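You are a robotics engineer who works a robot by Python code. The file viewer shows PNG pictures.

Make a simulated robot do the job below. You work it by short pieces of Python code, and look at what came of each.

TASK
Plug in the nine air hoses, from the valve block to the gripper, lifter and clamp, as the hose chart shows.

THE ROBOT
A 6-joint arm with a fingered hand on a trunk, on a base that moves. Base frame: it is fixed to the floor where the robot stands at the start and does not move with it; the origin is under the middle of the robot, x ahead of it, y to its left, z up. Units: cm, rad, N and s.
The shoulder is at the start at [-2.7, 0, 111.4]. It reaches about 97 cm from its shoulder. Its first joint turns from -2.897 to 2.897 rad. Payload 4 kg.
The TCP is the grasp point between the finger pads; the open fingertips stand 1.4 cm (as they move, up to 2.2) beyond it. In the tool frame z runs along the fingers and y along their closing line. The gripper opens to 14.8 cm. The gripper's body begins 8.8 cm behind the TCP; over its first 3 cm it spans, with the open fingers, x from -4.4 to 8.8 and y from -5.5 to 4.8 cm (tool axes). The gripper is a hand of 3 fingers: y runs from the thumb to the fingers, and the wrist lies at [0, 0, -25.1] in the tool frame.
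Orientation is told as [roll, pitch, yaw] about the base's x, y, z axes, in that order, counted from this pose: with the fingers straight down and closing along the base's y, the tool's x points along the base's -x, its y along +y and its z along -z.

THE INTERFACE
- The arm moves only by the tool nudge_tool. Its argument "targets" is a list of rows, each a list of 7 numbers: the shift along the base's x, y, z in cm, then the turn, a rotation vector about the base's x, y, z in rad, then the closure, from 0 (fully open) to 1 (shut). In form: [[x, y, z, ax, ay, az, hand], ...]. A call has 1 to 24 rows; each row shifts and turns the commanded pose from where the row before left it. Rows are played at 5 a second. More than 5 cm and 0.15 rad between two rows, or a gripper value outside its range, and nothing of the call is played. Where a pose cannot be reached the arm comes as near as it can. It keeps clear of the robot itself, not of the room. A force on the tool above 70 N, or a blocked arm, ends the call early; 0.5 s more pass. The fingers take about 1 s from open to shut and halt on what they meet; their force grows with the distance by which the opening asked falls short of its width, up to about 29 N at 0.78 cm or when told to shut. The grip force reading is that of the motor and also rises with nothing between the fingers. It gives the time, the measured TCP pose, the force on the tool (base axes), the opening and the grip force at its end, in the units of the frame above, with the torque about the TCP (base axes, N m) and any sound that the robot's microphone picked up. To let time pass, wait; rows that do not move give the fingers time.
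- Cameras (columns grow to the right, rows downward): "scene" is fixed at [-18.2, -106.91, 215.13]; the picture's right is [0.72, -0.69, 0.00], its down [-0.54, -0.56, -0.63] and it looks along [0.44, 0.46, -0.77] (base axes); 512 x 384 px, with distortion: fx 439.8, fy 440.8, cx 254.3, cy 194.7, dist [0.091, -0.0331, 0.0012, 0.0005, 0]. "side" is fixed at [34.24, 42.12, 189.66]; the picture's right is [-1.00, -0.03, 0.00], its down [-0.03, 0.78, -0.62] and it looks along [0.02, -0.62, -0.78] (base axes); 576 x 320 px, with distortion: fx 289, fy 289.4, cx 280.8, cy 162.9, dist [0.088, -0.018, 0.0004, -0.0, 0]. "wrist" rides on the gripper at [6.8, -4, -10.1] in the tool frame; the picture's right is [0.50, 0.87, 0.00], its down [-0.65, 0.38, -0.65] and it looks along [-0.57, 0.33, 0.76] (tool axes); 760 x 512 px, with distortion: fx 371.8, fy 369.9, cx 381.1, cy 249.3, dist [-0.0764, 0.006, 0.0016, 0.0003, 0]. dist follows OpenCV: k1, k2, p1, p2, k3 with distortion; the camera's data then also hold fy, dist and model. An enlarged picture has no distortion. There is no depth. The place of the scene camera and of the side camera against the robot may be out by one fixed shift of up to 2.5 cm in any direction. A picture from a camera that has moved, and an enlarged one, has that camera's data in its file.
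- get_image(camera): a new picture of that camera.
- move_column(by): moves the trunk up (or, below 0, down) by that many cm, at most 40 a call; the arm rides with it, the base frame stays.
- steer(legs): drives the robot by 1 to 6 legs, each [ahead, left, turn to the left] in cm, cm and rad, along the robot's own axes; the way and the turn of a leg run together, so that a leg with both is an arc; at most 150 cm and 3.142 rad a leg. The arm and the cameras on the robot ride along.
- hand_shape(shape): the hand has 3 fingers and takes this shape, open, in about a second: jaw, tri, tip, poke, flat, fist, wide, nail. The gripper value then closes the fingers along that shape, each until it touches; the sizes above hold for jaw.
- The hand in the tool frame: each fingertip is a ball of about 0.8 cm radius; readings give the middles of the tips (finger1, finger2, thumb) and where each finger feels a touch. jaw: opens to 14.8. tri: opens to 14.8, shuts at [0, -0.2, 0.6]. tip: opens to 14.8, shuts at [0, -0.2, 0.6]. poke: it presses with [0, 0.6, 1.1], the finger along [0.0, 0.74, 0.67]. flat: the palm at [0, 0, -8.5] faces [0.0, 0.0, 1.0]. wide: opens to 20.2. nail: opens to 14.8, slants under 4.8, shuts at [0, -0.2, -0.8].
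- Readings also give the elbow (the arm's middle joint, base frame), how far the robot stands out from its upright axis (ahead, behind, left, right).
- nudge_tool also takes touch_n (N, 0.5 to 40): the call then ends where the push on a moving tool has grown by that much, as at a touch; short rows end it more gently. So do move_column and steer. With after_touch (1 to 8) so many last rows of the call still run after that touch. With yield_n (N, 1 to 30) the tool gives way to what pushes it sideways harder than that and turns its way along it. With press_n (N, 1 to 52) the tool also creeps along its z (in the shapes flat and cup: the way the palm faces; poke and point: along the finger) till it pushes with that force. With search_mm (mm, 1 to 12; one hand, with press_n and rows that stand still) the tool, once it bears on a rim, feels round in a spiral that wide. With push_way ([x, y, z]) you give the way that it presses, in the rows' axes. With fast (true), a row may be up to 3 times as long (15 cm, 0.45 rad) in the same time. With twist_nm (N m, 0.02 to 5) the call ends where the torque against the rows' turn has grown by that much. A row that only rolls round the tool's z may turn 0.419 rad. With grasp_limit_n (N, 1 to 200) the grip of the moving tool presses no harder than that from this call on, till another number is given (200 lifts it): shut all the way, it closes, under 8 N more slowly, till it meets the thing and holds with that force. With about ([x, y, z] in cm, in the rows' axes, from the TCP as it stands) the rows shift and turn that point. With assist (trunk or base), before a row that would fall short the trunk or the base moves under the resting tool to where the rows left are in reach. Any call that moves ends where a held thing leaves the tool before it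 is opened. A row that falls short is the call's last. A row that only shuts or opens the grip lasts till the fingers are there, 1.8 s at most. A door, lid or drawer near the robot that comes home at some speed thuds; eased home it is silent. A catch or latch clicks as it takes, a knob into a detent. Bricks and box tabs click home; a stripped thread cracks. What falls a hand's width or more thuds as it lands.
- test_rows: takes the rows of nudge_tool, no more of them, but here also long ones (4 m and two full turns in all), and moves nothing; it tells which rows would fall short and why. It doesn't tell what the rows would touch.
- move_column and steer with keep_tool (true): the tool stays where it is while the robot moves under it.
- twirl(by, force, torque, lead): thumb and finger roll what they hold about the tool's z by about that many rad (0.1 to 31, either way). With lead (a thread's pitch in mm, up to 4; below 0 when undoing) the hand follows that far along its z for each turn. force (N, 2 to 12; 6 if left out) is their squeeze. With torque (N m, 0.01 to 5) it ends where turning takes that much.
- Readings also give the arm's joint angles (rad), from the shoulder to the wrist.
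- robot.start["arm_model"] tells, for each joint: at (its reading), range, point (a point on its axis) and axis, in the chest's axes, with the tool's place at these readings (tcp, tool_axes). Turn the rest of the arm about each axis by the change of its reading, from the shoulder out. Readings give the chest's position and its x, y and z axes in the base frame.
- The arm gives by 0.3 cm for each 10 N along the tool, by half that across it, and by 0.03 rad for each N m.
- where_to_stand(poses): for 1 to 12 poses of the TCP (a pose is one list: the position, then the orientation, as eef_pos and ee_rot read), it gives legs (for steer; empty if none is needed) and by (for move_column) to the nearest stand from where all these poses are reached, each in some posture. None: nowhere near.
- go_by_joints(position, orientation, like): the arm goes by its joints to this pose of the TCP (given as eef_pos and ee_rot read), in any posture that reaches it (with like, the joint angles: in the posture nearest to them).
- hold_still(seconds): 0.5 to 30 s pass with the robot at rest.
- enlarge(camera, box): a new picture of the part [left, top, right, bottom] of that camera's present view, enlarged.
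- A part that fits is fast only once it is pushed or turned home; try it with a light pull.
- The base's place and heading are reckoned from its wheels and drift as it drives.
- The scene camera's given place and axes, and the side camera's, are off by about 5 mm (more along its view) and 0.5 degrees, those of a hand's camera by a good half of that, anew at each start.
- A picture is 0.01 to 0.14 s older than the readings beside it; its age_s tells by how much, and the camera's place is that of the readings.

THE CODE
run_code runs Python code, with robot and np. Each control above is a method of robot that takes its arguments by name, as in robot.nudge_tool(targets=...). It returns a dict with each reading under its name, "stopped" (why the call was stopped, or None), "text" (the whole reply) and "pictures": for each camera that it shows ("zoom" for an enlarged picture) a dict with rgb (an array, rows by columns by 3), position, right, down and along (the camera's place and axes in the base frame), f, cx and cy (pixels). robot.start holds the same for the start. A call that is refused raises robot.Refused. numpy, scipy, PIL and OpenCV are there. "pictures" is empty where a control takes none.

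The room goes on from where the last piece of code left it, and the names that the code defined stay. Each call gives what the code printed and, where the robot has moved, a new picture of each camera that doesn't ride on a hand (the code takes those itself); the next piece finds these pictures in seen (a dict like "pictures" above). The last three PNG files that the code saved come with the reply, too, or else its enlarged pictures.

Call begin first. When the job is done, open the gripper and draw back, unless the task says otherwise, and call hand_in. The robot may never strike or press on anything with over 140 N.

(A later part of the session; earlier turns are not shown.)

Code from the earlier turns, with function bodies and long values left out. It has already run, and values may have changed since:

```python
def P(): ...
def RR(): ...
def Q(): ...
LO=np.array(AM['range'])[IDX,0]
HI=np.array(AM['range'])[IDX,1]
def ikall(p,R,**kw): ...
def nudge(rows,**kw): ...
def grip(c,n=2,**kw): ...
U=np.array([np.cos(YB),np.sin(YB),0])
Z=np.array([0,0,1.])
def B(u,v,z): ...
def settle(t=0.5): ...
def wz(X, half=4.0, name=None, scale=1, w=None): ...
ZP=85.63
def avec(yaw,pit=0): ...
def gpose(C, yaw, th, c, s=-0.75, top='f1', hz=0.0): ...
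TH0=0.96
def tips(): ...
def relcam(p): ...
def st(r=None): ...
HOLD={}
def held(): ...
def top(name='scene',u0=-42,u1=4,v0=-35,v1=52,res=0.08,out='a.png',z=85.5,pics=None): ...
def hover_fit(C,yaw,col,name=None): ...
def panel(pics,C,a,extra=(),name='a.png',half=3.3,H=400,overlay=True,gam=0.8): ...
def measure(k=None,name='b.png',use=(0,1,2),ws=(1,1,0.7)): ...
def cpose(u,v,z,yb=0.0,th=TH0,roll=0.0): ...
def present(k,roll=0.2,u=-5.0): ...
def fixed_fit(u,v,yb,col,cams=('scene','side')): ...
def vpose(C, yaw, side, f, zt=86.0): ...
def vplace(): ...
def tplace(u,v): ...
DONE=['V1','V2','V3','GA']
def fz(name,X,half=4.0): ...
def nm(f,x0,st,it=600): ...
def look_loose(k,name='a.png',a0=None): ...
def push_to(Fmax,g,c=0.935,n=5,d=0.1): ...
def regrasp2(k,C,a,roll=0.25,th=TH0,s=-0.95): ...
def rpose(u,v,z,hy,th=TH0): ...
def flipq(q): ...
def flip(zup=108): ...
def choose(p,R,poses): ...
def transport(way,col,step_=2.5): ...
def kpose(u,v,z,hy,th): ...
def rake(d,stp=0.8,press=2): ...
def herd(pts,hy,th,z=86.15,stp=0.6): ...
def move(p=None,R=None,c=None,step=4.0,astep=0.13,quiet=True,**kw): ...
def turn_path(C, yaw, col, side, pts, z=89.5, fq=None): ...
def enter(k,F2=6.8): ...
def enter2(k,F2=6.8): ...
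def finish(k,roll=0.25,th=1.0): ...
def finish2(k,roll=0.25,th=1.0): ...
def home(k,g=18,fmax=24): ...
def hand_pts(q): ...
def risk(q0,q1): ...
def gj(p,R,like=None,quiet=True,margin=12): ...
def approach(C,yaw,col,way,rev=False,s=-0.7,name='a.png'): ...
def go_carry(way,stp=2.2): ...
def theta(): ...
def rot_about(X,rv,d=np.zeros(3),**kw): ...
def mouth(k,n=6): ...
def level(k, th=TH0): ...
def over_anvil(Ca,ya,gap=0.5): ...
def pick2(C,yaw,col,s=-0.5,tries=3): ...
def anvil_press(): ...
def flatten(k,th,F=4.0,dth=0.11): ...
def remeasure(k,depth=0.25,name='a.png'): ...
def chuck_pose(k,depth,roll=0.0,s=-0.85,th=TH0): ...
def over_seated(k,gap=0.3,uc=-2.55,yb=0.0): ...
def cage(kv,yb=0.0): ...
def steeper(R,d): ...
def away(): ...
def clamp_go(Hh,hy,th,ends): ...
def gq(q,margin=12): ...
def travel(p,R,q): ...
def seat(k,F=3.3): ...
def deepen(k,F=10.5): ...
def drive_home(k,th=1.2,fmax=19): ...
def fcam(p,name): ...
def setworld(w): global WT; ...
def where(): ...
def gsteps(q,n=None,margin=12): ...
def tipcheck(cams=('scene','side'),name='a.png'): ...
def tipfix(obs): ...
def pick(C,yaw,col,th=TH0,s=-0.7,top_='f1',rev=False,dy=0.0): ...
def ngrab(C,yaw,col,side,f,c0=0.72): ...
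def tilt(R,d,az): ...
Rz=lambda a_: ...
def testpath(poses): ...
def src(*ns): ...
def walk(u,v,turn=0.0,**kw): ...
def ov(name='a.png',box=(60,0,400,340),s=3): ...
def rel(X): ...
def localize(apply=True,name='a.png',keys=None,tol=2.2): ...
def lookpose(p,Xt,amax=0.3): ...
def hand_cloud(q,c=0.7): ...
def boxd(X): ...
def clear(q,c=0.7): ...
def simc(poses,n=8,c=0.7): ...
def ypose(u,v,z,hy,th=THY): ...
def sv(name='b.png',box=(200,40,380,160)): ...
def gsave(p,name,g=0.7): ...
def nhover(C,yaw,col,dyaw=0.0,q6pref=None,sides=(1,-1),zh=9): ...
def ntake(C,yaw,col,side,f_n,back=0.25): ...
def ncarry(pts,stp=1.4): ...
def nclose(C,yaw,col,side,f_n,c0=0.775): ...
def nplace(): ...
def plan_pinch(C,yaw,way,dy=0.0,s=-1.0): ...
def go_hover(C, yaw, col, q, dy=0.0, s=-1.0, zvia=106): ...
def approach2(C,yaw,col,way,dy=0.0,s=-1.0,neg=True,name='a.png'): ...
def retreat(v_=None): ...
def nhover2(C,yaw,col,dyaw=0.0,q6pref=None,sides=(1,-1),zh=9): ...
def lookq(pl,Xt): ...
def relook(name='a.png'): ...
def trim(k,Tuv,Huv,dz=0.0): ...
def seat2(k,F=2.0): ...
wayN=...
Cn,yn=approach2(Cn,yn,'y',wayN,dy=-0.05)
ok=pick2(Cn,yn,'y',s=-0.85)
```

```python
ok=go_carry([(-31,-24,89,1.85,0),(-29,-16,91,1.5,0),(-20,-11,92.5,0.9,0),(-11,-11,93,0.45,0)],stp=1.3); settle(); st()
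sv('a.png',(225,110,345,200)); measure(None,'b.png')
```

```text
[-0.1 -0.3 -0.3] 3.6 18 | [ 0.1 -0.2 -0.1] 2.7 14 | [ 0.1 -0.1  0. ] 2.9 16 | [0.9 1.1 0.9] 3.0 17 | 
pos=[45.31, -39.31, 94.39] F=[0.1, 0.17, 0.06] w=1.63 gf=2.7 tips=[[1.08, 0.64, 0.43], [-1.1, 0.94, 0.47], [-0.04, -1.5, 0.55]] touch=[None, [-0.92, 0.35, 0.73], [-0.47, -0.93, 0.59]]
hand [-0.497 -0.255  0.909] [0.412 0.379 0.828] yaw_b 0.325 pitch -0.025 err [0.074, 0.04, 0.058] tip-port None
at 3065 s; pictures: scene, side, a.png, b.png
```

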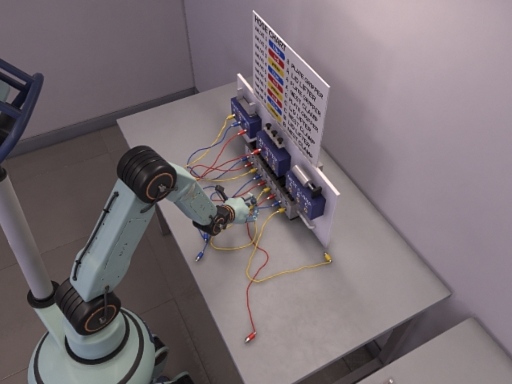

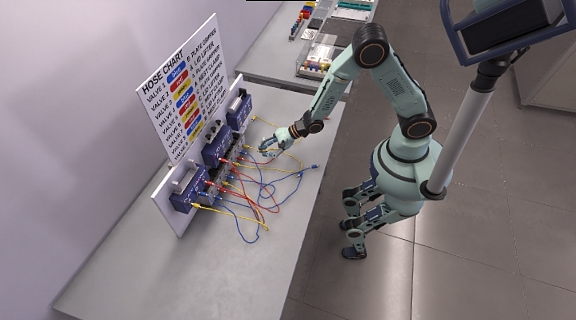

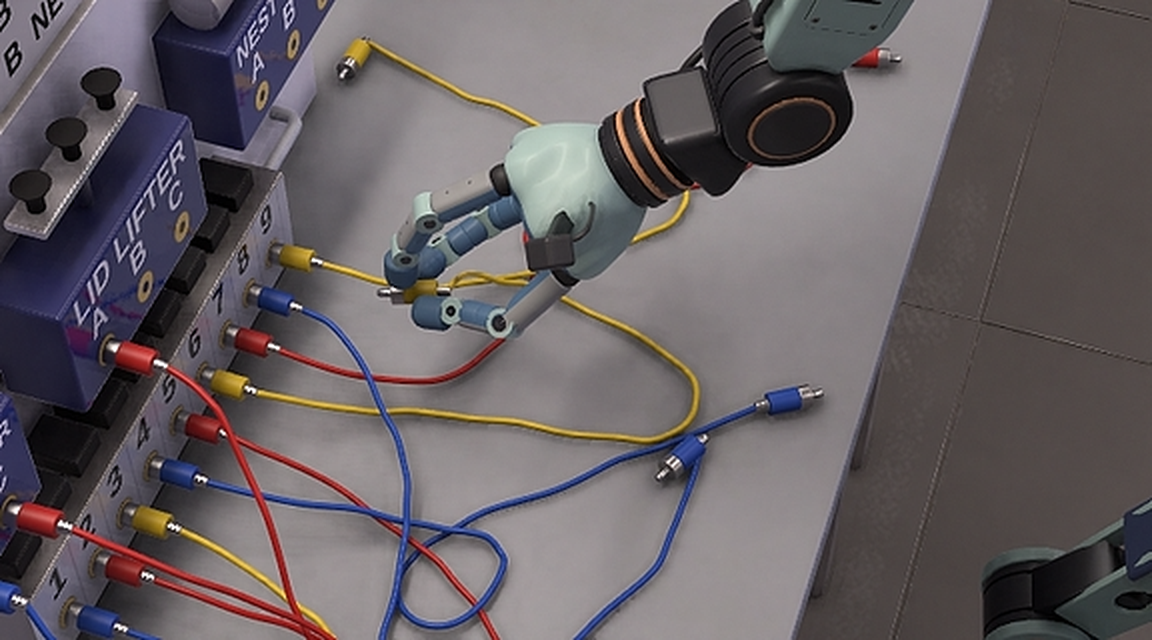

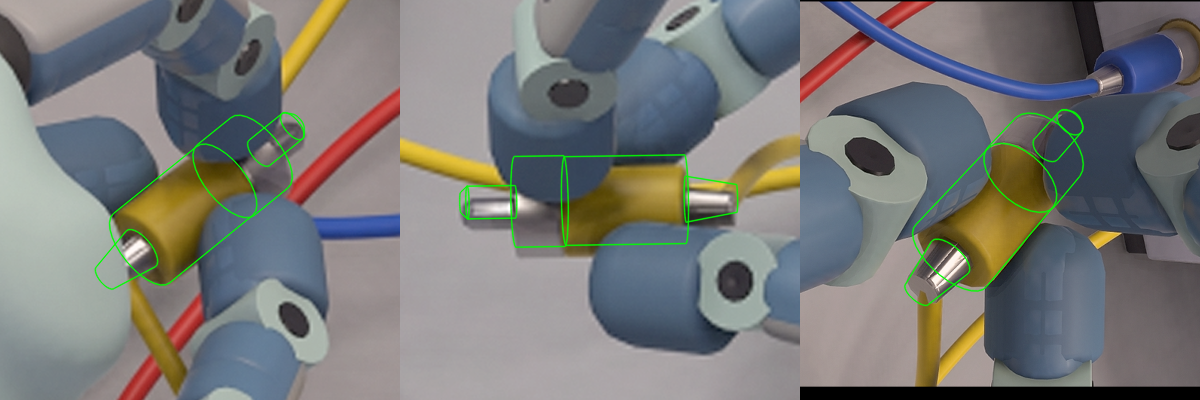

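```python
ok=go_carry([(-16,-12,91,0.9,0),(-19.5,-13,88,1.2,0)],stp=1.2)
Cn,yn=tplace(-19.5,-13); move(P()-avec(yn)*2+Z*1,c=0.55); settle()
panel([fz('side',Cn,8),relcam(wz(Cn,6))],Cn,avec(yn),name='b.png',half=6,H=500,overlay=False)
Cn,yn,e=hover_fit(Cn,yn,'y','a.png')
```

```text
[0.3 0.2 0.5] 2.6 11 | [ 0.5 -0.9  0.3] 3.0 13 | 
pos=[37.31, -39.34, 86.96] F=[-0.2, 0.4, -0.6] w=1.62 gf=3.0 tips=[[1.08, 0.64, 0.43], [-1.1, 0.94, 0.47], [-0.04, -1.5, 0.55]] touch=[None, [-0.87, 0.42, 0.63], [-0.42, -0.97, 0.45]] STOP stopped in row 8: the force on the tool changed by as much as was aske
plug uvz [-15.181 -11.24   85.63 ] yaw_b -2.15 err 0.174
at 3075 s; pictures: scene, side, b.png, a.png
```

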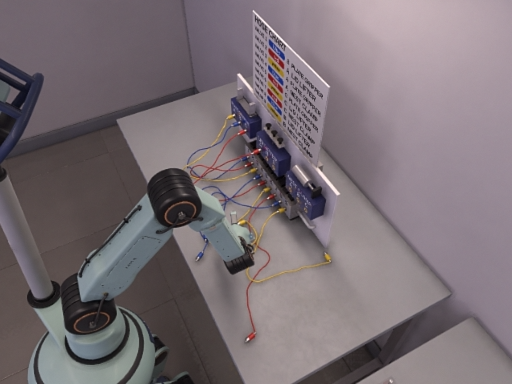

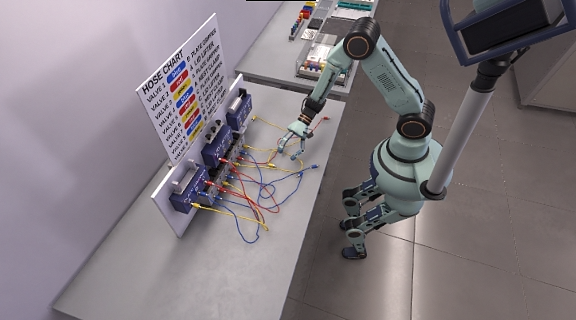

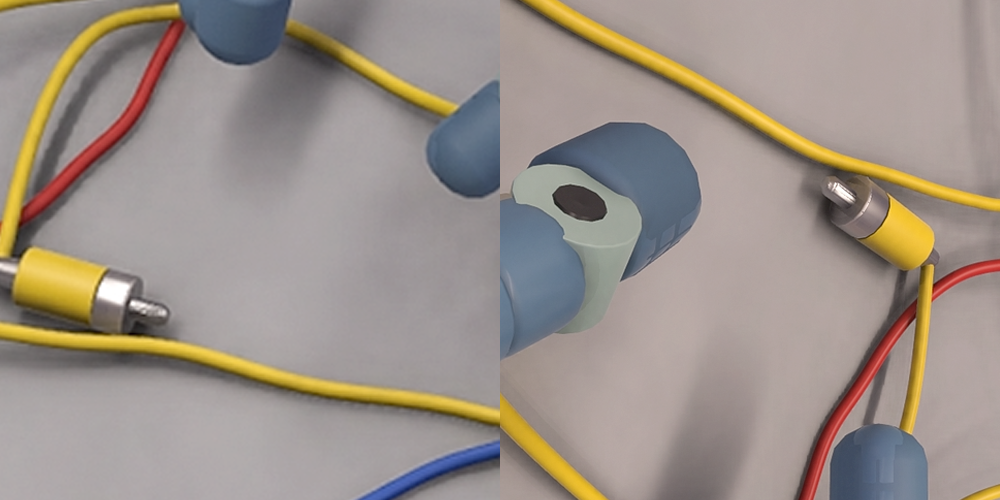

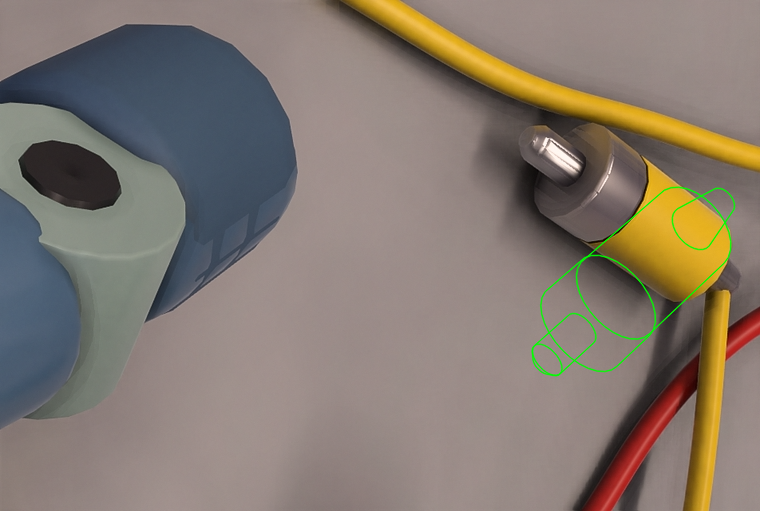

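```python
move(P()+Z*8,step=3); move(B(-22,-42,108),steeper(RR(),0.3),step=4); settle()
top('side',-38,2,-40,12,0.05,'a.png')
C_=B(-15,-14,ZP); panel([fz('scene',C_,11),fz('side',C_,11)],C_,U,name='b.png',half=10,H=600,overlay=False)
```

```text
at 3079 s; pictures: scene, side, a.png, b.png
```

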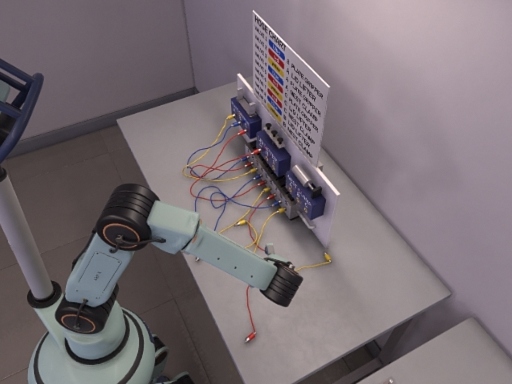

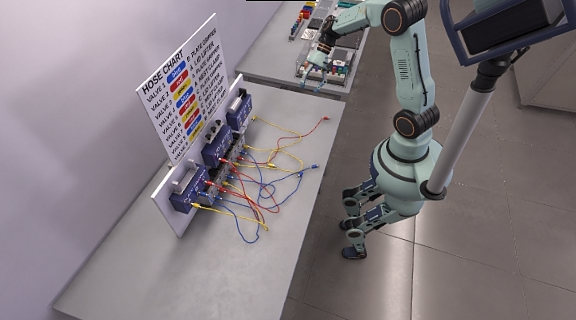

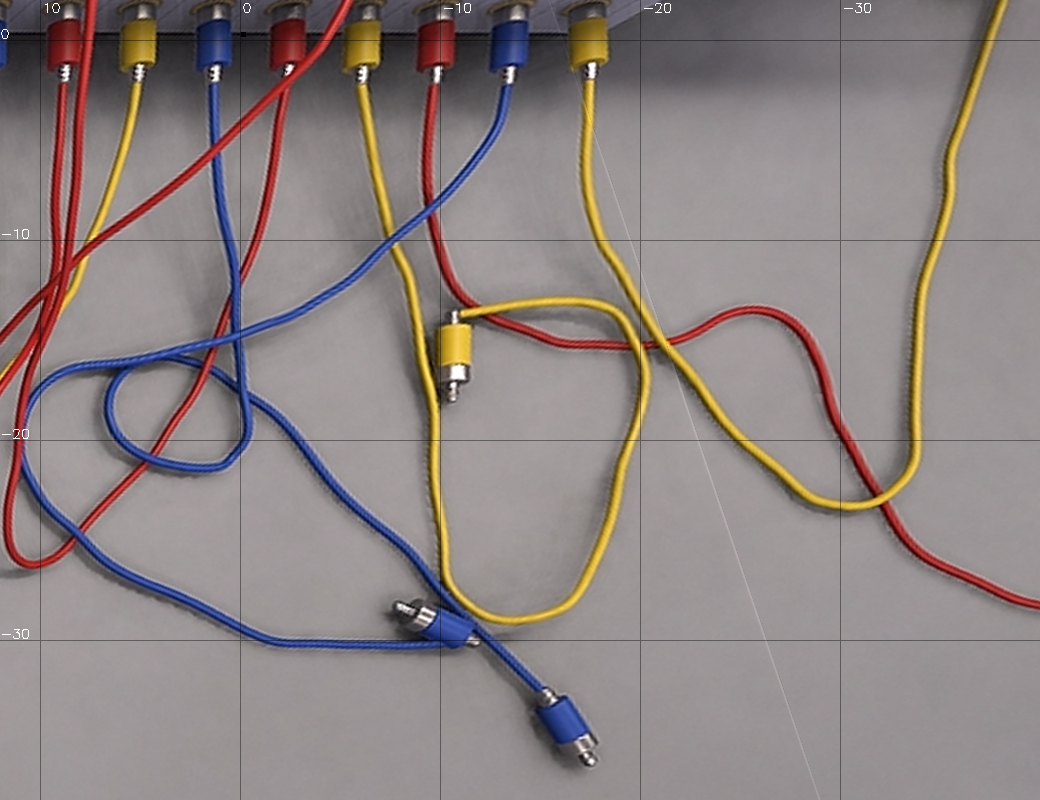

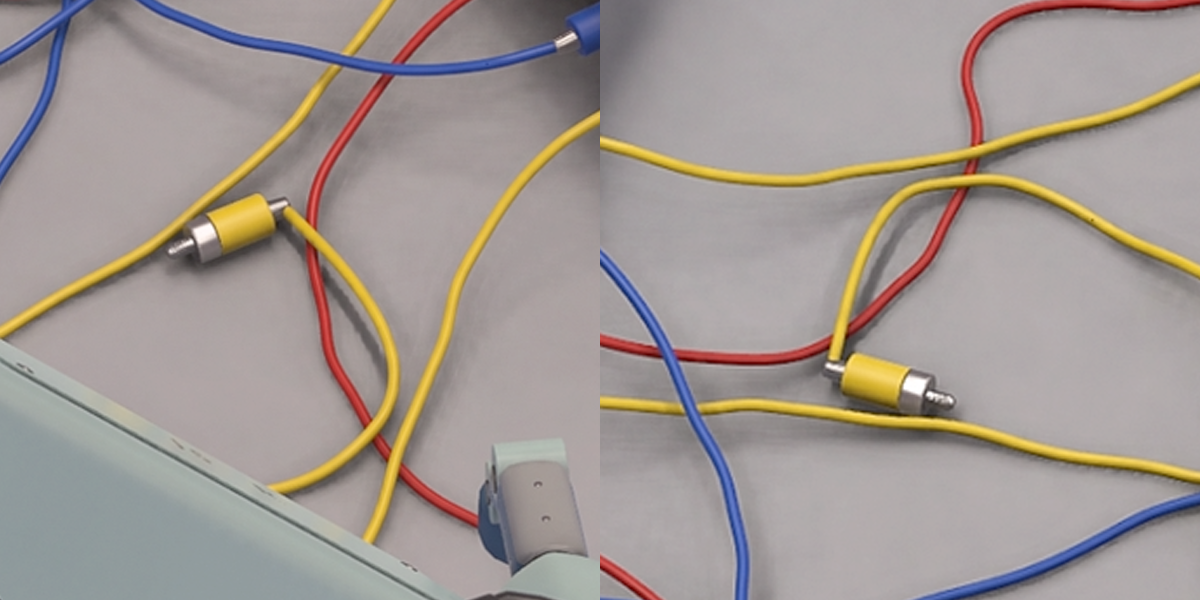

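```python
Ca,ya=fixed_fit(-15.5,-10.7,3.1,'y',cams=('side',))
Ca,ya,e,side,f_n=nhover2(Ca,ya,'y',q6pref=-0.8,sides=(1,))
print(clear(Q()))
```

```text
fixed fit [-15.898 -10.486  85.63 ] yaw_b 3.13 err 0.06
nail 1 thumb [-0.12  0.51  0.    1.57 -0.02  0.92 -1.17]
two-step risk 17.5
plug uvz [-15.741 -10.355  85.63 ] yaw_b 3.12 err 0.094
(10.1, 10.4)
at 3094 s; pictures: scene, side, c.png
```

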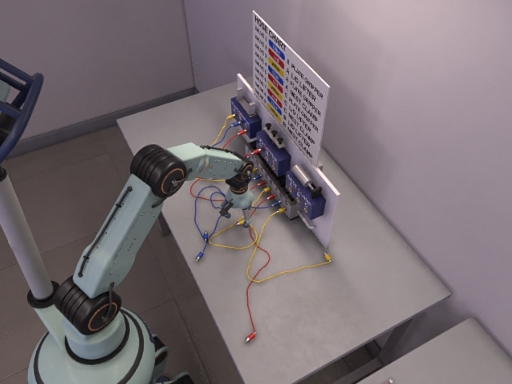

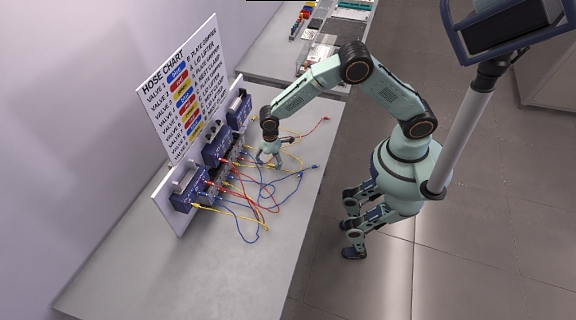

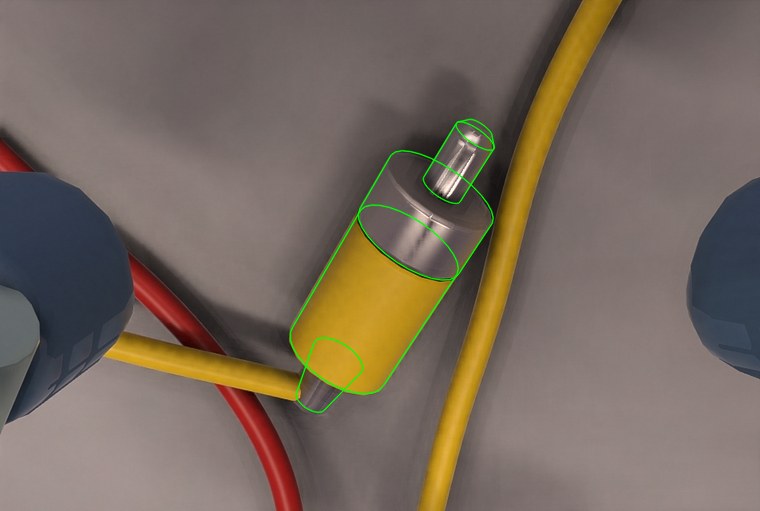

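```python
p_,R_=vpose(Ca-avec(ya)*0.15,ya,side,f_n,zt=86.1); move(p_+Z*1.6,R_,c=0.765); grip(0.765,1)
r=move(p_,R_,step=0.3,touch_n=2.5); print(tips()[:,2],r.get('touch'))
r=nudge([[0,0,0,0,0,0,1.0]]*4,grasp_limit_n=5); st(); print(tips()[:,2])
HOLD['C']=RR().T@(Ca-P()); HOLD['a']=RR().T@avec(ya); HOLD['col']='y'; HOLD['z']=P()[2]; HOLD['Rv']=RR().copy()
r=move(P()+Z*2.0,step=0.5); settle(); st()
C_,a_=held(); panel([fz('scene',C_,5),fz('side',C_,5),relcam(wz(C_,4))],C_,a_,name='a.png',half=4,overlay=False)
```

```text
[86.196 86.154 86.13 ] None
pos=[41.84, -37.09, 86.8] F=[0.41, -0.03, 2.2] w=1.42 gf=4.8 tips=[[1.02, 0.7, 0.49], [-1.03, 0.85, 0.48], [0.08, -1.71, 0.56]] touch=[[0.89, 0.17, 0.7], [-1.0, 0.32, 0.68], [0.03, -1.06, 0.76]]
[86.308 86.32  86.242]
pos=[41.89, -37.18, 88.7] F=[-0.06, -0.04, -0.25] w=1.36 gf=5.2 tips=[[0.82, 0.77, 0.49], [-0.86, 0.8, 0.46], [0.08, -1.71, 0.56]] touch=[[0.74, 0.2, 0.85], [-0.92, 0.21, 0.8], [0.01, -1.13, 0.84]]
at 3100 s; pictures: scene, side, a.png
```

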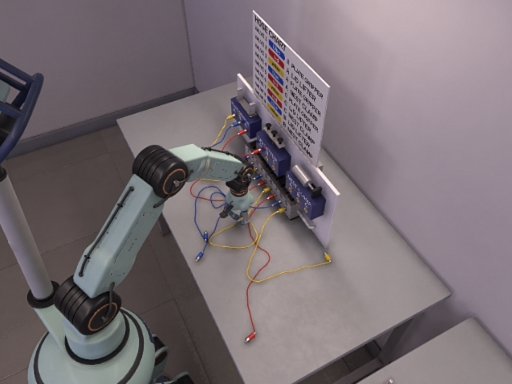

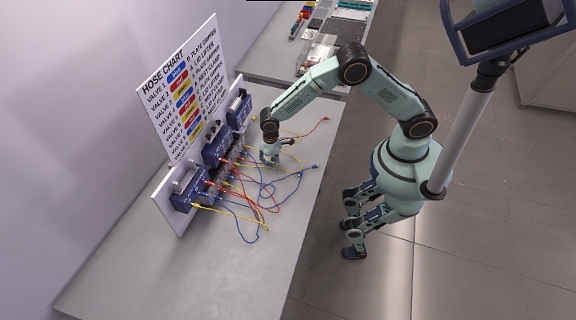

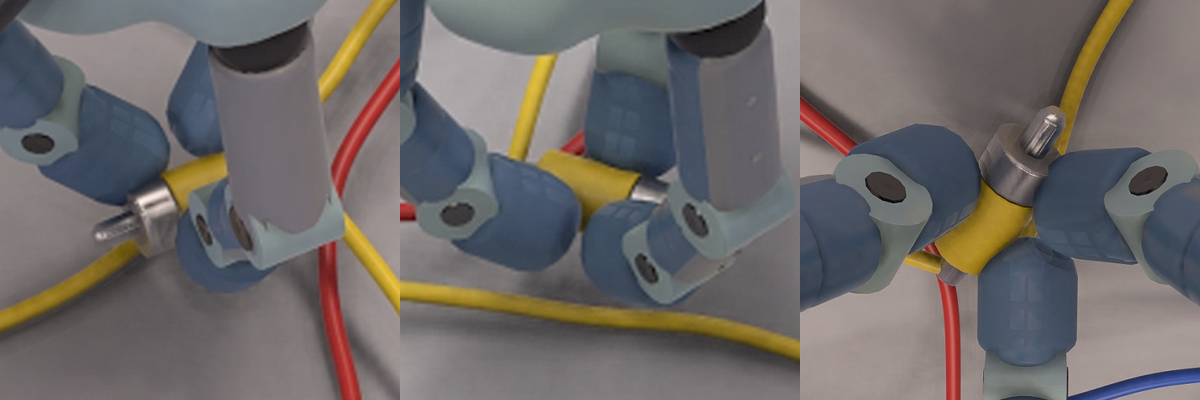

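```python
ok=ncarry([(-21,-12,89.5,-0.1),(-28,-17,89.5,-0.4),(-31,-25,89,-0.8),(-31,-31,88.5,-1.05)],stp=1.0); settle(); st()
if ok:
    Cn,yn=vplace(); move(P()+Z*6,c=0.55,step=3); move(B(-24,-46,106),step=4); settle()
top('side',-40,2,-50,5,0.05,'a.png')
```

```text
[-0.12  0.5   0.    1.82 -0.03  0.68 -1.03] err 0.000 dq 0.05 clear [11.2 11.4]
[-0.07  0.35  0.    2.12 -0.02  0.53 -0.79] err 0.000 dq 0.06 clear [16.4 17. ]
[ 0.11  0.29  0.    2.27  0.03  0.44 -0.62] err 0.000 dq 0.04 clear [22.2 23.1]
[ 0.28  0.3   0.    2.29  0.09  0.42 -0.59] err 0.000 dq 0.03 clear [25.3 25.3]
[-0.4 -0.5 -0.2] 4.7 1.35 | [0.6 0.5 0. ] 5.0 1.35 | [-0.4  0.4 -0.1] 4.7 1.33 | [-0.2  0.8 -0.4] 4.8 1.33 | 
pos=[22.0, -53.18, 88.42] F=[0.18, -0.24, -0.37] w=1.33 gf=4.8 tips=[[0.82, 0.77, 0.49], [-0.86, 0.8, 0.46], [0.0, -1.55, 0.58]] touch=[[0.87, 0.36, 0.91], [-0.91, 0.32, 1.0], [0.01, -1.08, 0.78]]
down 0.07000000000000739
at 3117 s; pictures: scene, side, a.png
```

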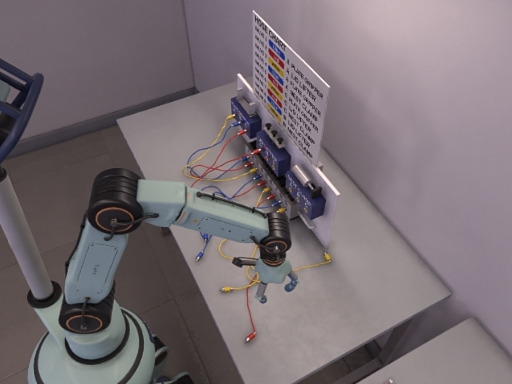

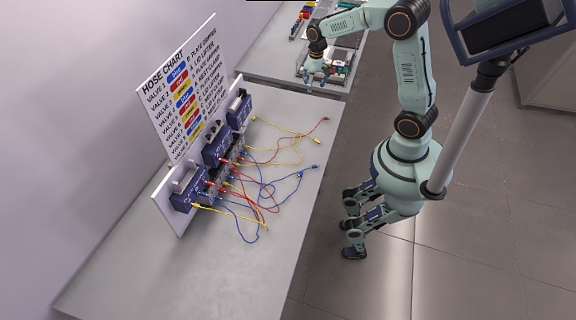

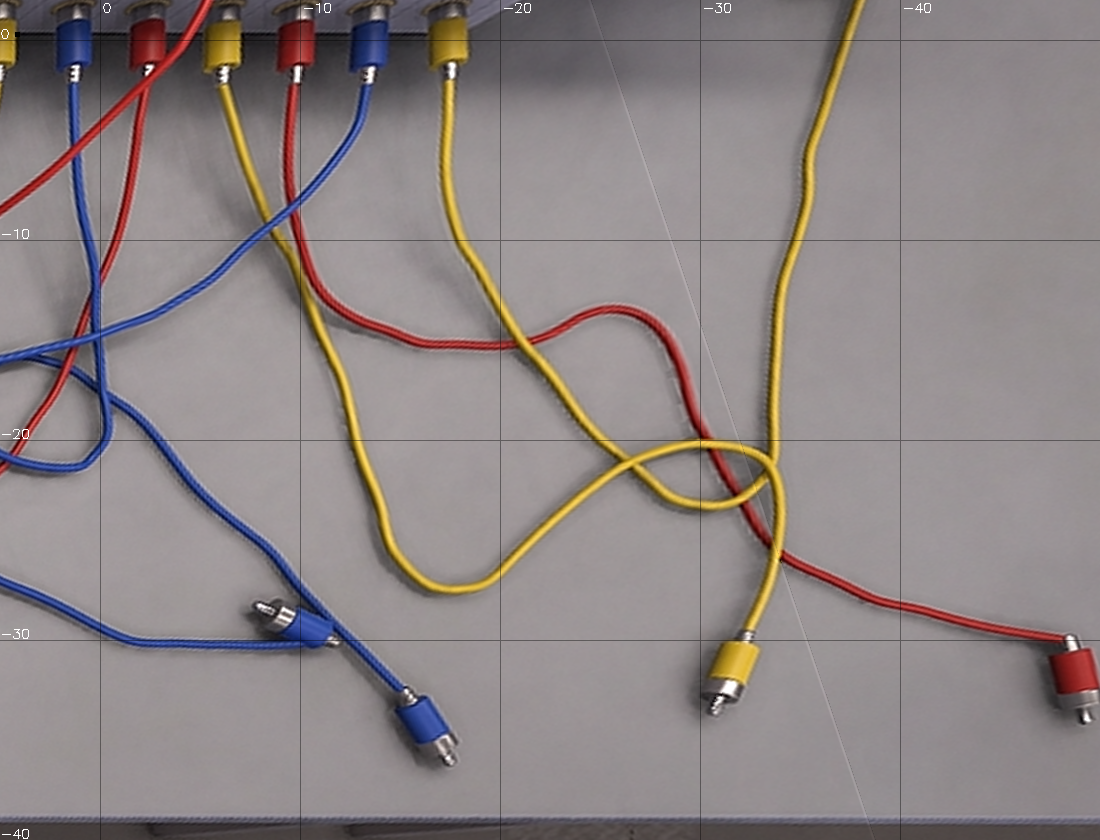

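```python
Cn,yn=fixed_fit(-31.6,-31.5,2.68,'y',cams=('side',))
wayN=[(-32,-27,89,2.2,0),(-29,-18,91,1.6,0),(-20,-12,92,0.9,0),(-6,-11.5,92.5,0.2,0),(-3,-10.8,91,0.15,0),(-2,-4.8,101.5,0,0.22)]
for dy in (0,-0.1,-0.2,-0.3):
    p_,R_=gpose(Cn,yn+dy,TH0,0.84,s=-1.0); print(dy,[np.round(q_,2) for q_ in ikall(p_,R_)],[np.round(q_,2) for q_ in ikall(p_+Z*9-avec(yn+dy)*3,R_)])
print(LO,HI)
```

```text
fixed fit [-31.717 -31.276  85.63 ] yaw_b 2.74 err 0.05
0 [array([ 0.42,  0.89,  0.  ,  1.53,  0.24,  1.55, -2.  ])] [array([ 0.44,  0.77,  0.  ,  1.44,  0.22,  1.75, -1.97])]
-0.1 [array([ 0.46,  0.88,  0.  ,  1.56,  0.29,  1.53, -1.98]), array([ 0.46,  0.88,  0.  ,  1.56, -2.85, -1.53,  1.16])] [array([ 0.48,  0.76,  0.  ,  1.47,  0.28,  1.73, -1.94])]
-0.2 [array([ 0.49,  0.87,  0.  ,  1.59,  0.35,  1.5 , -1.95]), array([ 0.49,  0.87,  0.  ,  1.59, -2.79, -1.5 ,  1.19])] [array([ 0.52,  0.75,  0.  ,  1.51,  0.33,  1.71, -1.91]), array([ 0.52,  0.75,  0.  ,  1.51, -2.81, -1.7 ,  1.24])]
-0.3 [array([ 0.53,  0.86,  0.  ,  1.62,  0.4 ,  1.48, -1.93]), array([ 0.53,  0.86,  0.  ,  1.62, -2.74, -1.48,  1.21])] [array([ 0.56,  0.73,  0.  ,  1.55,  0.38,  1.68, -1.88]), array([ 0.56,  0.73,  0.  ,  1.55, -2.76, -1.68,  1.27])]
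[-2.862 -1.466  0.035 -2.862 -2.007 -3.002] [2.862 2.059 2.566 2.862 2.007 3.002]
at 3117 s; pictures: 3745_zoom.png
```

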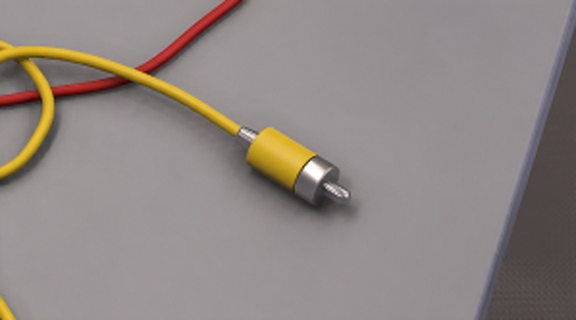

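```python
move(B(-26,-30,110),step=4); r=walk(-65,-44.5)
pl=B(-19,-22,111); Rl,ql=lookq(pl,B(0,-15,100)); print(ql); travel(pl,Rl,ql); grip(0.15,1); localize(name='c.png')
Cn,yn=fixed_fit(-31.7,-31.3,2.74,'y',cams=('side',))
Cn,yn=approach2(Cn,yn,'y',wayN)
simc([cpose(*a_[:4],roll=a_[4]) for a_ in wayN],c=0.9)
```

```text
None None
robot u -65.3 v -44.4 heading_b 0.268 [43.1, 28.5, 35.9, 26.0]
[-0.196  0.331  0.     1.408 -0.03   1.262 -0.955]
['LB', 'LC', 'NB', 'NC'] shift uv [ 0.07 -0.14] turn -0.0021 dz 0.13 rms 0.008 cm
robot u -65.3 v -44.4 heading_b 0.270 [59.8, 28.5, 36.0, 26.0]
fixed fit [-31.721 -31.273  85.63 ] yaw_b 2.73 err 0.05
[ 0.165  0.879  0.     1.529  0.434  1.5   -1.831] [-0.438  0.647  0.     1.474  1.508 -0.488  0.093] err 0.336 sc 1.02 min|q5| 0.16
[ 0.165  0.879  0.     1.529 -2.707 -1.499  1.311] [-0.438  0.647  0.     1.474  1.508 -0.488  0.093] err 0.000 sc 0.97 min|q5| 0.49
two-step risk 16.6
plug uvz [-31.672 -31.255  85.63 ] yaw_b 2.74 err 0.093
[ 0.192  0.841  0.     1.429 -2.733 -1.635  1.349]
[ 0.24  0.69  0.    1.86 -2.33 -1.27  1.42] err 0.000 dq 0.06 clear [11.4 10.7]
[ 0.11  0.53  0.    2.17 -1.65 -0.97  1.42] err 0.000 dq 0.10 clear [20.3 19.8]
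[-0.18  0.48  0.    2.22 -0.57 -0.69  1.21] err 0.000 dq 0.16 clear [19.1 25.2]
[-0.36  0.65  0.    1.8   0.83 -0.52  0.5 ] err 0.000 dq 0.21 clear [ 5.2 21.6]
[-0.35  0.74  0.    1.66  0.96 -0.51  0.39] err 0.000 dq 0.02 clear [ 2.2 18.8]
[-0.44  0.65  0.    1.47  1.51 -0.49  0.09] err 0.000 dq 0.07 clear [ 1.1 18.3]
at 3140 s; pictures: scene, side, c.png, a.png
```

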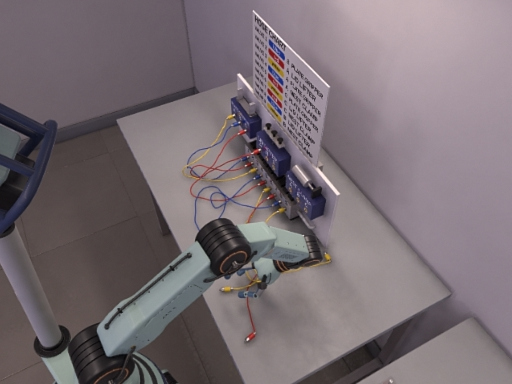

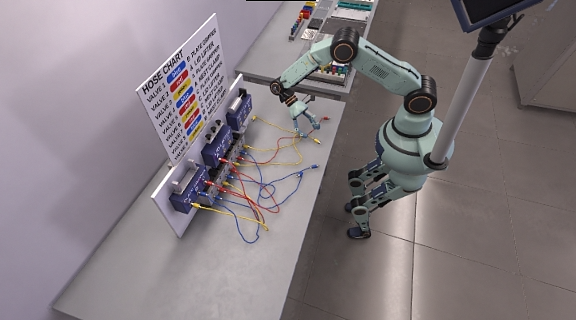

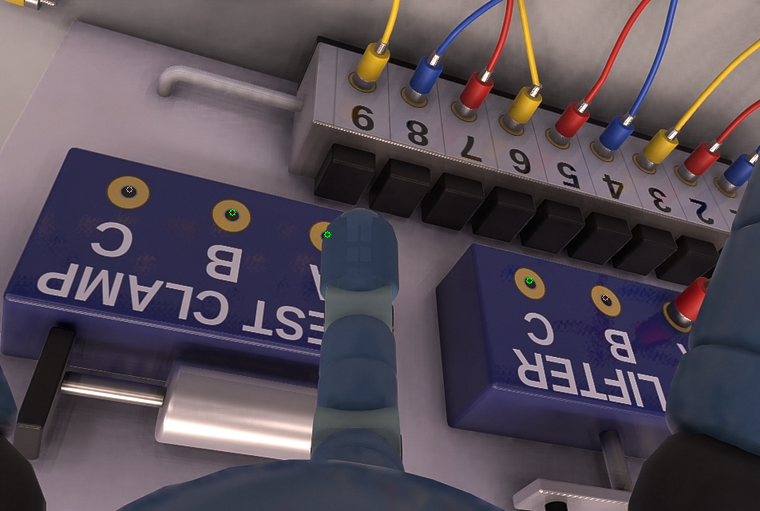

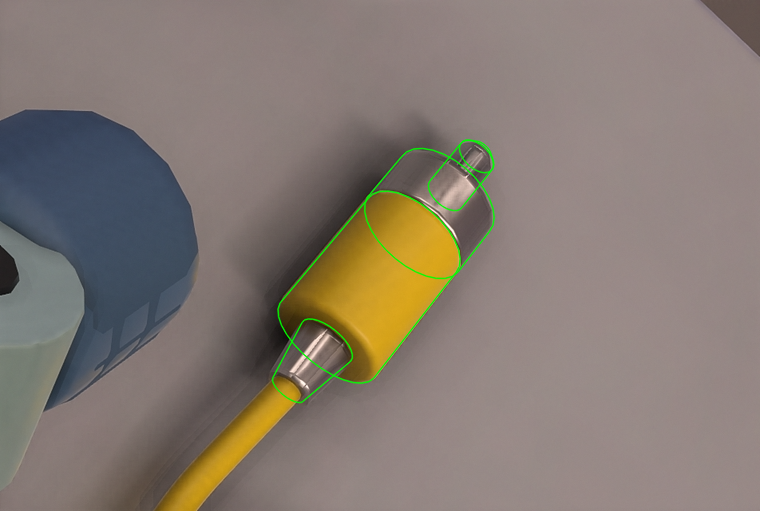

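```python
ok=pick2(Cn,yn,'y',s=-1.05); print(ok)
if ok:
    measure(None,'c.png')
    ok=go_carry([(-33,-27,90,2.3,0),(-31,-19,92,1.75,0),(-22,-13,93,1.1,0),(-12,-12,93.5,0.6,0),(-7,-11.3,93,0.35,0)],stp=1.3); settle(); st()
    sv('a.png',(225,110,345,200)); measure(None,'b.png')
```

```text
plug uvz [-31.658 -31.163  85.63 ] yaw_b 2.75 err 0.092
touch at tips z [88.414 85.752 85.839] [None, None, [-0.46, -2.3, 1.48]]
pos=[21.75, -53.84, 86.77] F=[-0.39, -0.46, 4.24] w=1.94 gf=4.0 tips=[[0.9, 0.48, 0.31], [-1.18, 0.83, 0.48], [-0.02, -1.59, 0.38]] touch=[None, [-1.0, 0.26, 0.51], [-0.44, -1.3, 0.88]]
[87.422 85.998 85.887]
pos=[21.68, -53.85, 88.7] F=[-0.55, 0.06, -0.51] w=1.79 gf=4.5 tips=[[0.9, 0.48, 0.31], [-1.23, 0.69, 0.4], [-0.05, -1.66, 0.67]] touch=[None, [-0.98, 0.09, 0.5], [-0.38, -1.21, 0.58]]
slope 5
True
hand [-0.311 -0.239  1.641] [0.576 0.263 0.774] yaw_b 2.814 pitch 0.065 err [0.052, 0.033, 0.039] tip-port None
[ 0.1  0.2 -0.6] 4.0 24 | [ 0.7  0.1 -1. ] 4.5 18 | [-0.8 -0.2  0. ] 4.8 16 | [-0.1 -0.5 -0.4] 4.6 13 | [ 0.5 -0.2  0. ] 4.4 20 | 
pos=[48.83, -41.16, 94.04] F=[0.01, -0.01, 0.17] w=1.89 gf=4.6 tips=[[0.9, 0.48, 0.31], [-1.22, 0.69, 0.51], [0.01, -1.63, 0.47]] touch=[None, [-1.11, 0.09, 0.65], [-0.41, -1.19, 0.56]]
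hand [-0.304 -0.405  1.563] [0.457 0.211 0.864] yaw_b 0.401 pitch -0.093 err [0.058, 0.056, 0.047] tip-port None
at 3161 s; pictures: scene, side, c.png, a.png, b.png
```

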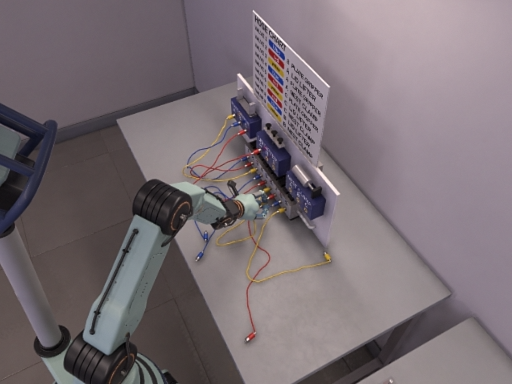

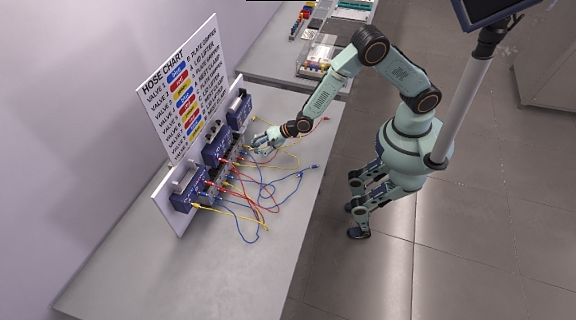

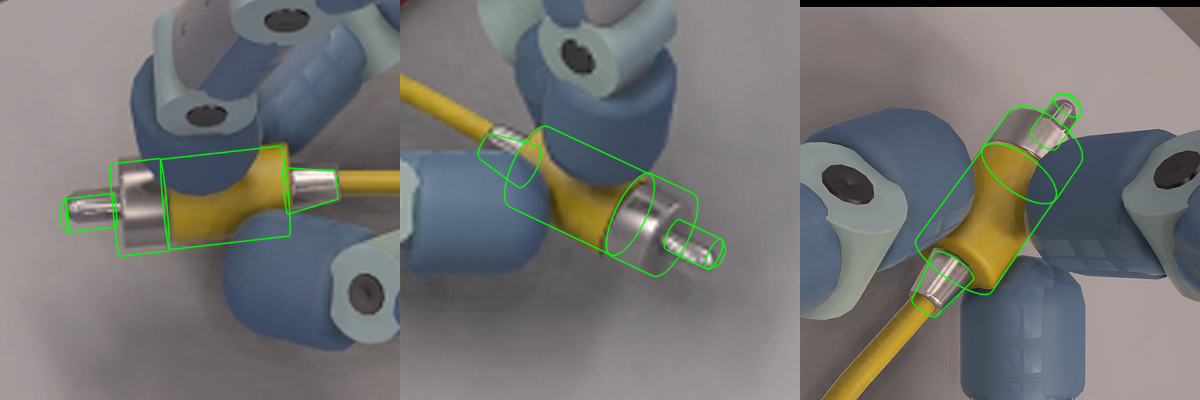

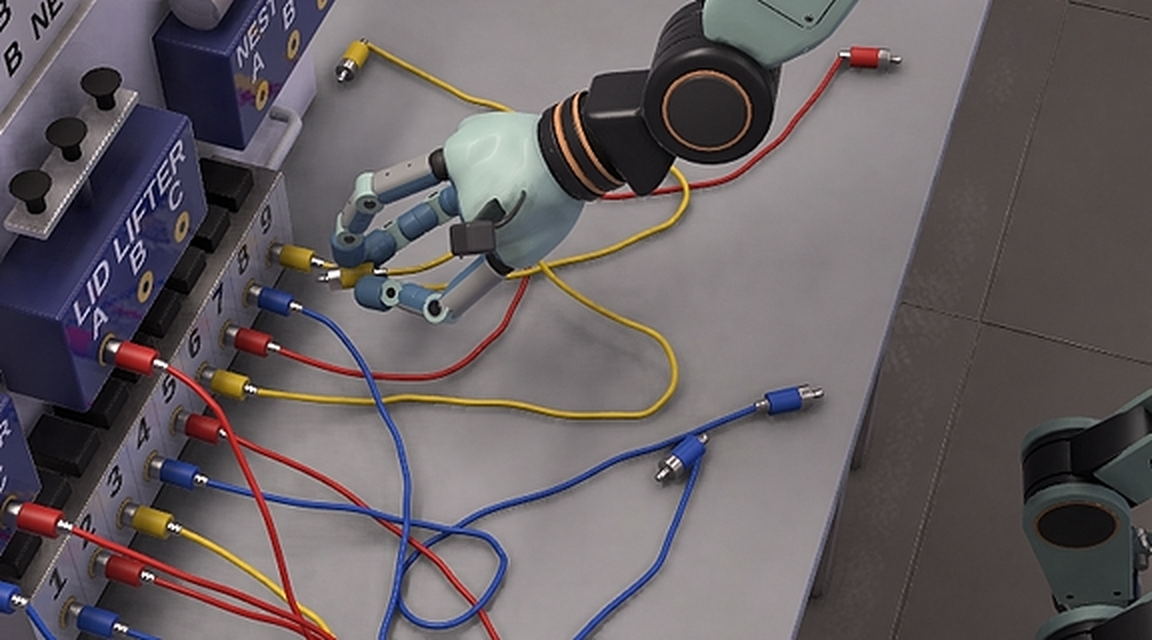

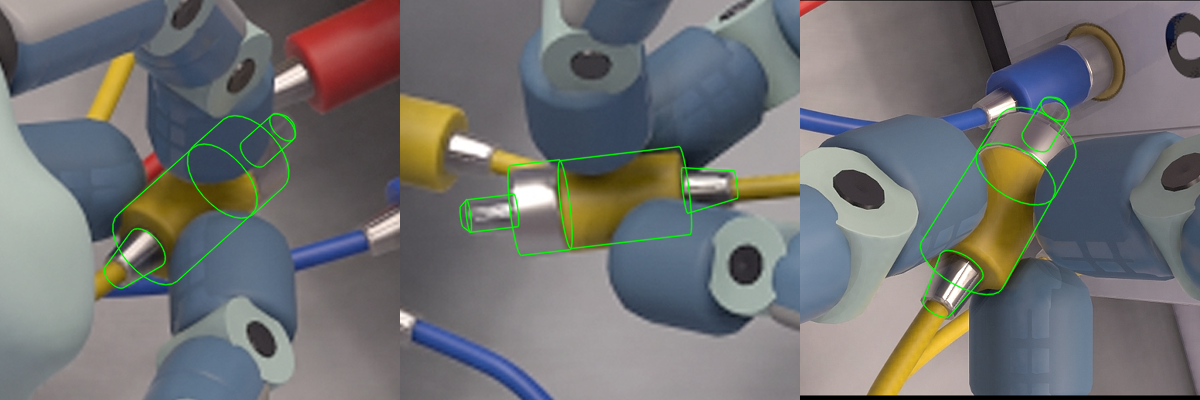

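```python
ok=cage('V8',0.15); print(ok)
if ok: ok=go_carry([(-9,-9,98,0.1,0.1),(-8,-4.8,101.5,0,0.2)],stp=1.5)
if ok: present('LC',roll=0.22)
```

```text
hand [-0.315 -0.314  1.598] [0.495 0.253 0.831] yaw_b 0.177 pitch -0.019 err [0.042, 0.021, 0.055] tip-port None
off [ 0.24 -0.06 -0.29] dyaw -0.03 slope 13
 d [ 0.001 -0.187 -0.96 ] F [ 0.2 -0.1  1.3] gf 3.5 w 1.6 -TT  
[90.495 90.235] 15
 d [ 0.142 -0.136 -0.98 ] F [-1.8 -0.1  1.9] gf 1.8 w 1.51 -TT  
   side tips z [90.32 90.21] slope 12
 d [ 0.086 -0.121 -1.06 ] F [-1.6 -0.7  2.6] gf 1.0 w 1.57 -TT  
   side tips z [90.37 90.24] slope 19
 d [ 0.087 -0.162 -1.21 ] F [-1.4 -0.8  2.9] gf 1.4 w 1.58 -TT  
   side tips z [90.32 90.09] slope 16
 d [ 0.14  -0.054 -1.33 ] F [-1.8 -1.2  3.9] gf 1.8 w 1.6 TTT  
   side tips z [90.2  89.97] slope 8
 d [ 0.187 -0.072 -1.51 ] F [-1.9 -2.   4.7] gf 1.0 w 1.68 TTT  
   side tips z [90.02 89.79] slope 7
 d [ 0.191 -0.05  -1.56 ] F [-2.6 -2.2  6.2] gf 1.4 w 1.64 TTT  
   side tips z [89.97 89.74] slope 4
 d [ 0.174 -0.138 -1.33 ] F [-1.4 -0.7  2.7] gf 8.3 w 1.44 TTT  
4
pos=[49.22, -40.64, 94.92] F=[0.1, -0.5, 0.07] w=1.47 gf=5.7 tips=[[0.94, 0.64, 0.57], [-1.22, 0.91, 0.58], [-0.02, -1.51, 0.5]] touch=[[0.81, 0.4, 1.37], [-0.94, 0.45, 0.6], [-0.28, -0.9, 0.47]]
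-4
hand [-0.07   0.011  1.332] [0.579 0.29  0.762] yaw_b 0.163 pitch 0.095 err [0.027, 0.041, 0.051] tip-port None
True
[-0.2  0.5 -0.5] 5.2 -2 | [ 0.3 -0.4 -1.3] 5.9 -3 | 
hand [-0.166 -0.045  1.306] [0.598 0.334 0.729] yaw_b -0.022 pitch 0.144 err [0.023, 0.03, 0.075] tip-port [-2.613 -0.103  0.211]
pos=[54.93, -35.75, 102.89] F=[0.3, -0.27, 0.01] w=1.4 gf=5.1 tips=[[0.94, 0.54, 0.61], [-1.22, 0.91, 0.58], [-0.04, -1.49, 0.59]] touch=[[0.68, 0.34, 1.29], [-0.95, 0.4, 0.52], [-0.26, -1.06, 0.63]]
[-0.417  0.628  0.     1.407  1.983 -0.442 -0.377]
hand [-0.141  0.013  1.418] [0.594 0.339 0.73 ] yaw_b -0.007 pitch -0.004 err [0.022, 0.035, 0.043] tip-port [-0.36  -0.109  0.303]
at 3185 s; pictures: scene, side, c.png, b.png, a.png
```

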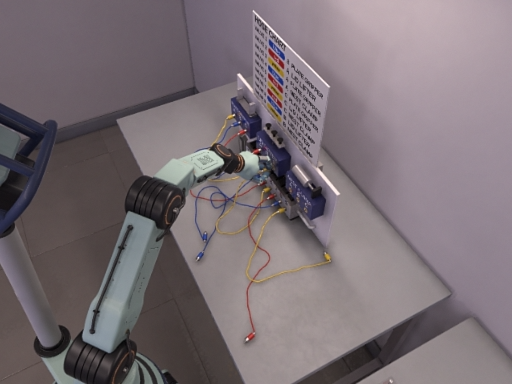

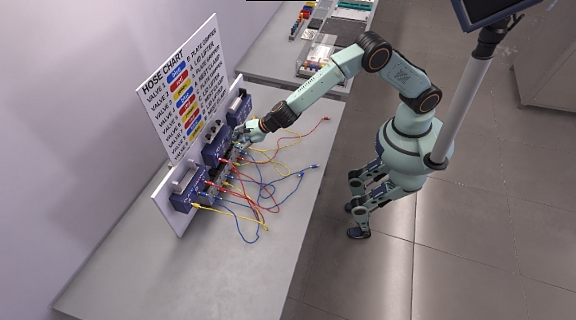

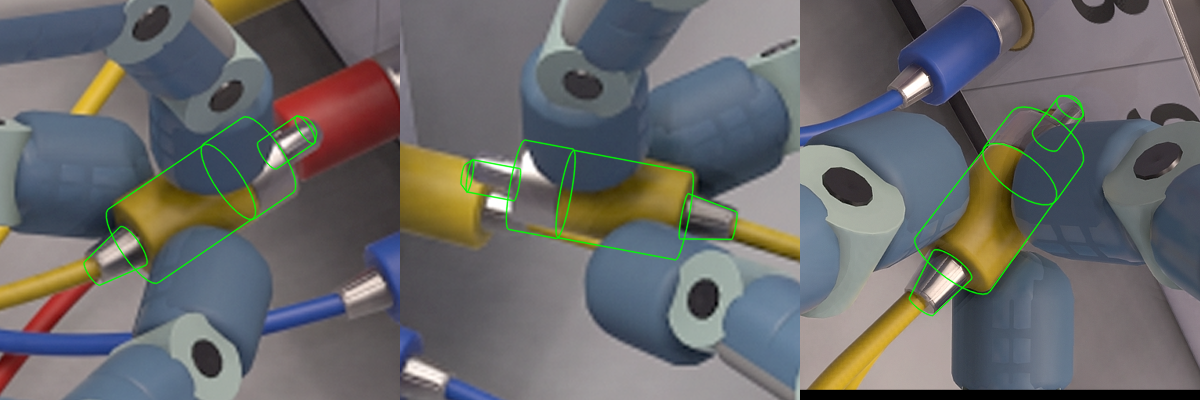

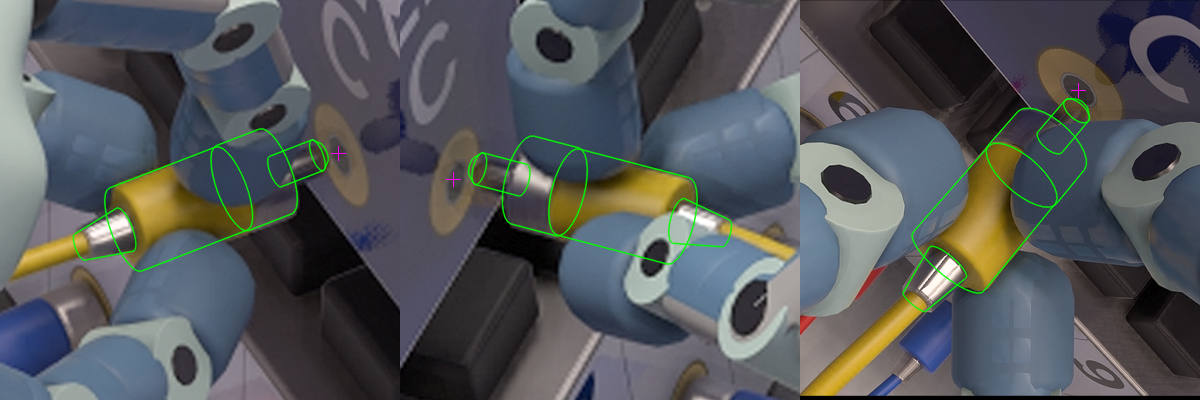

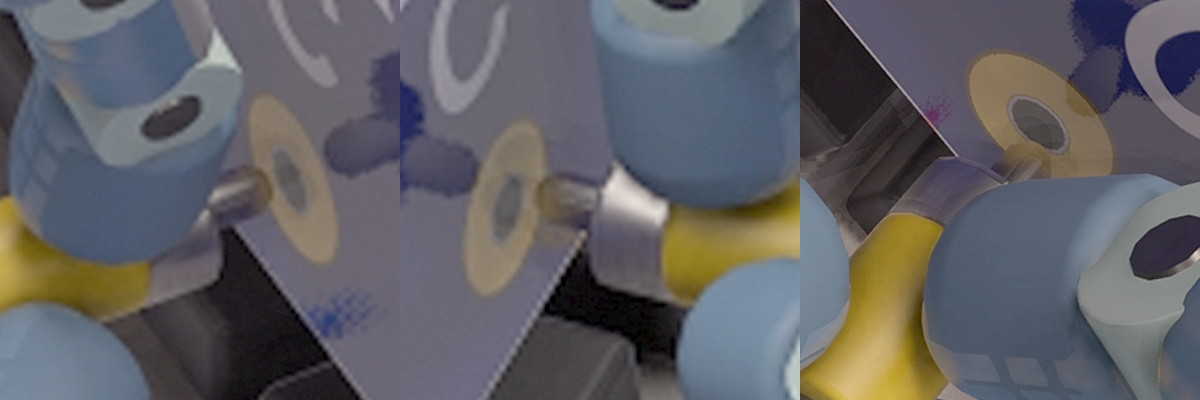

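```python
d=trim('LC',[(272,183),(535,196)],[(292,179),(507,208)]); seat2('LC')
```

```text
tip-hole [-0.29  -0.096  0.18 ]
 d [ 0.658 -0.012  0.02 ] F [-3.1 -0.6  0.7] gf 7.9 w 1.5 TTT
at 3191 s; pictures: scene, side, b.png, a.png
```

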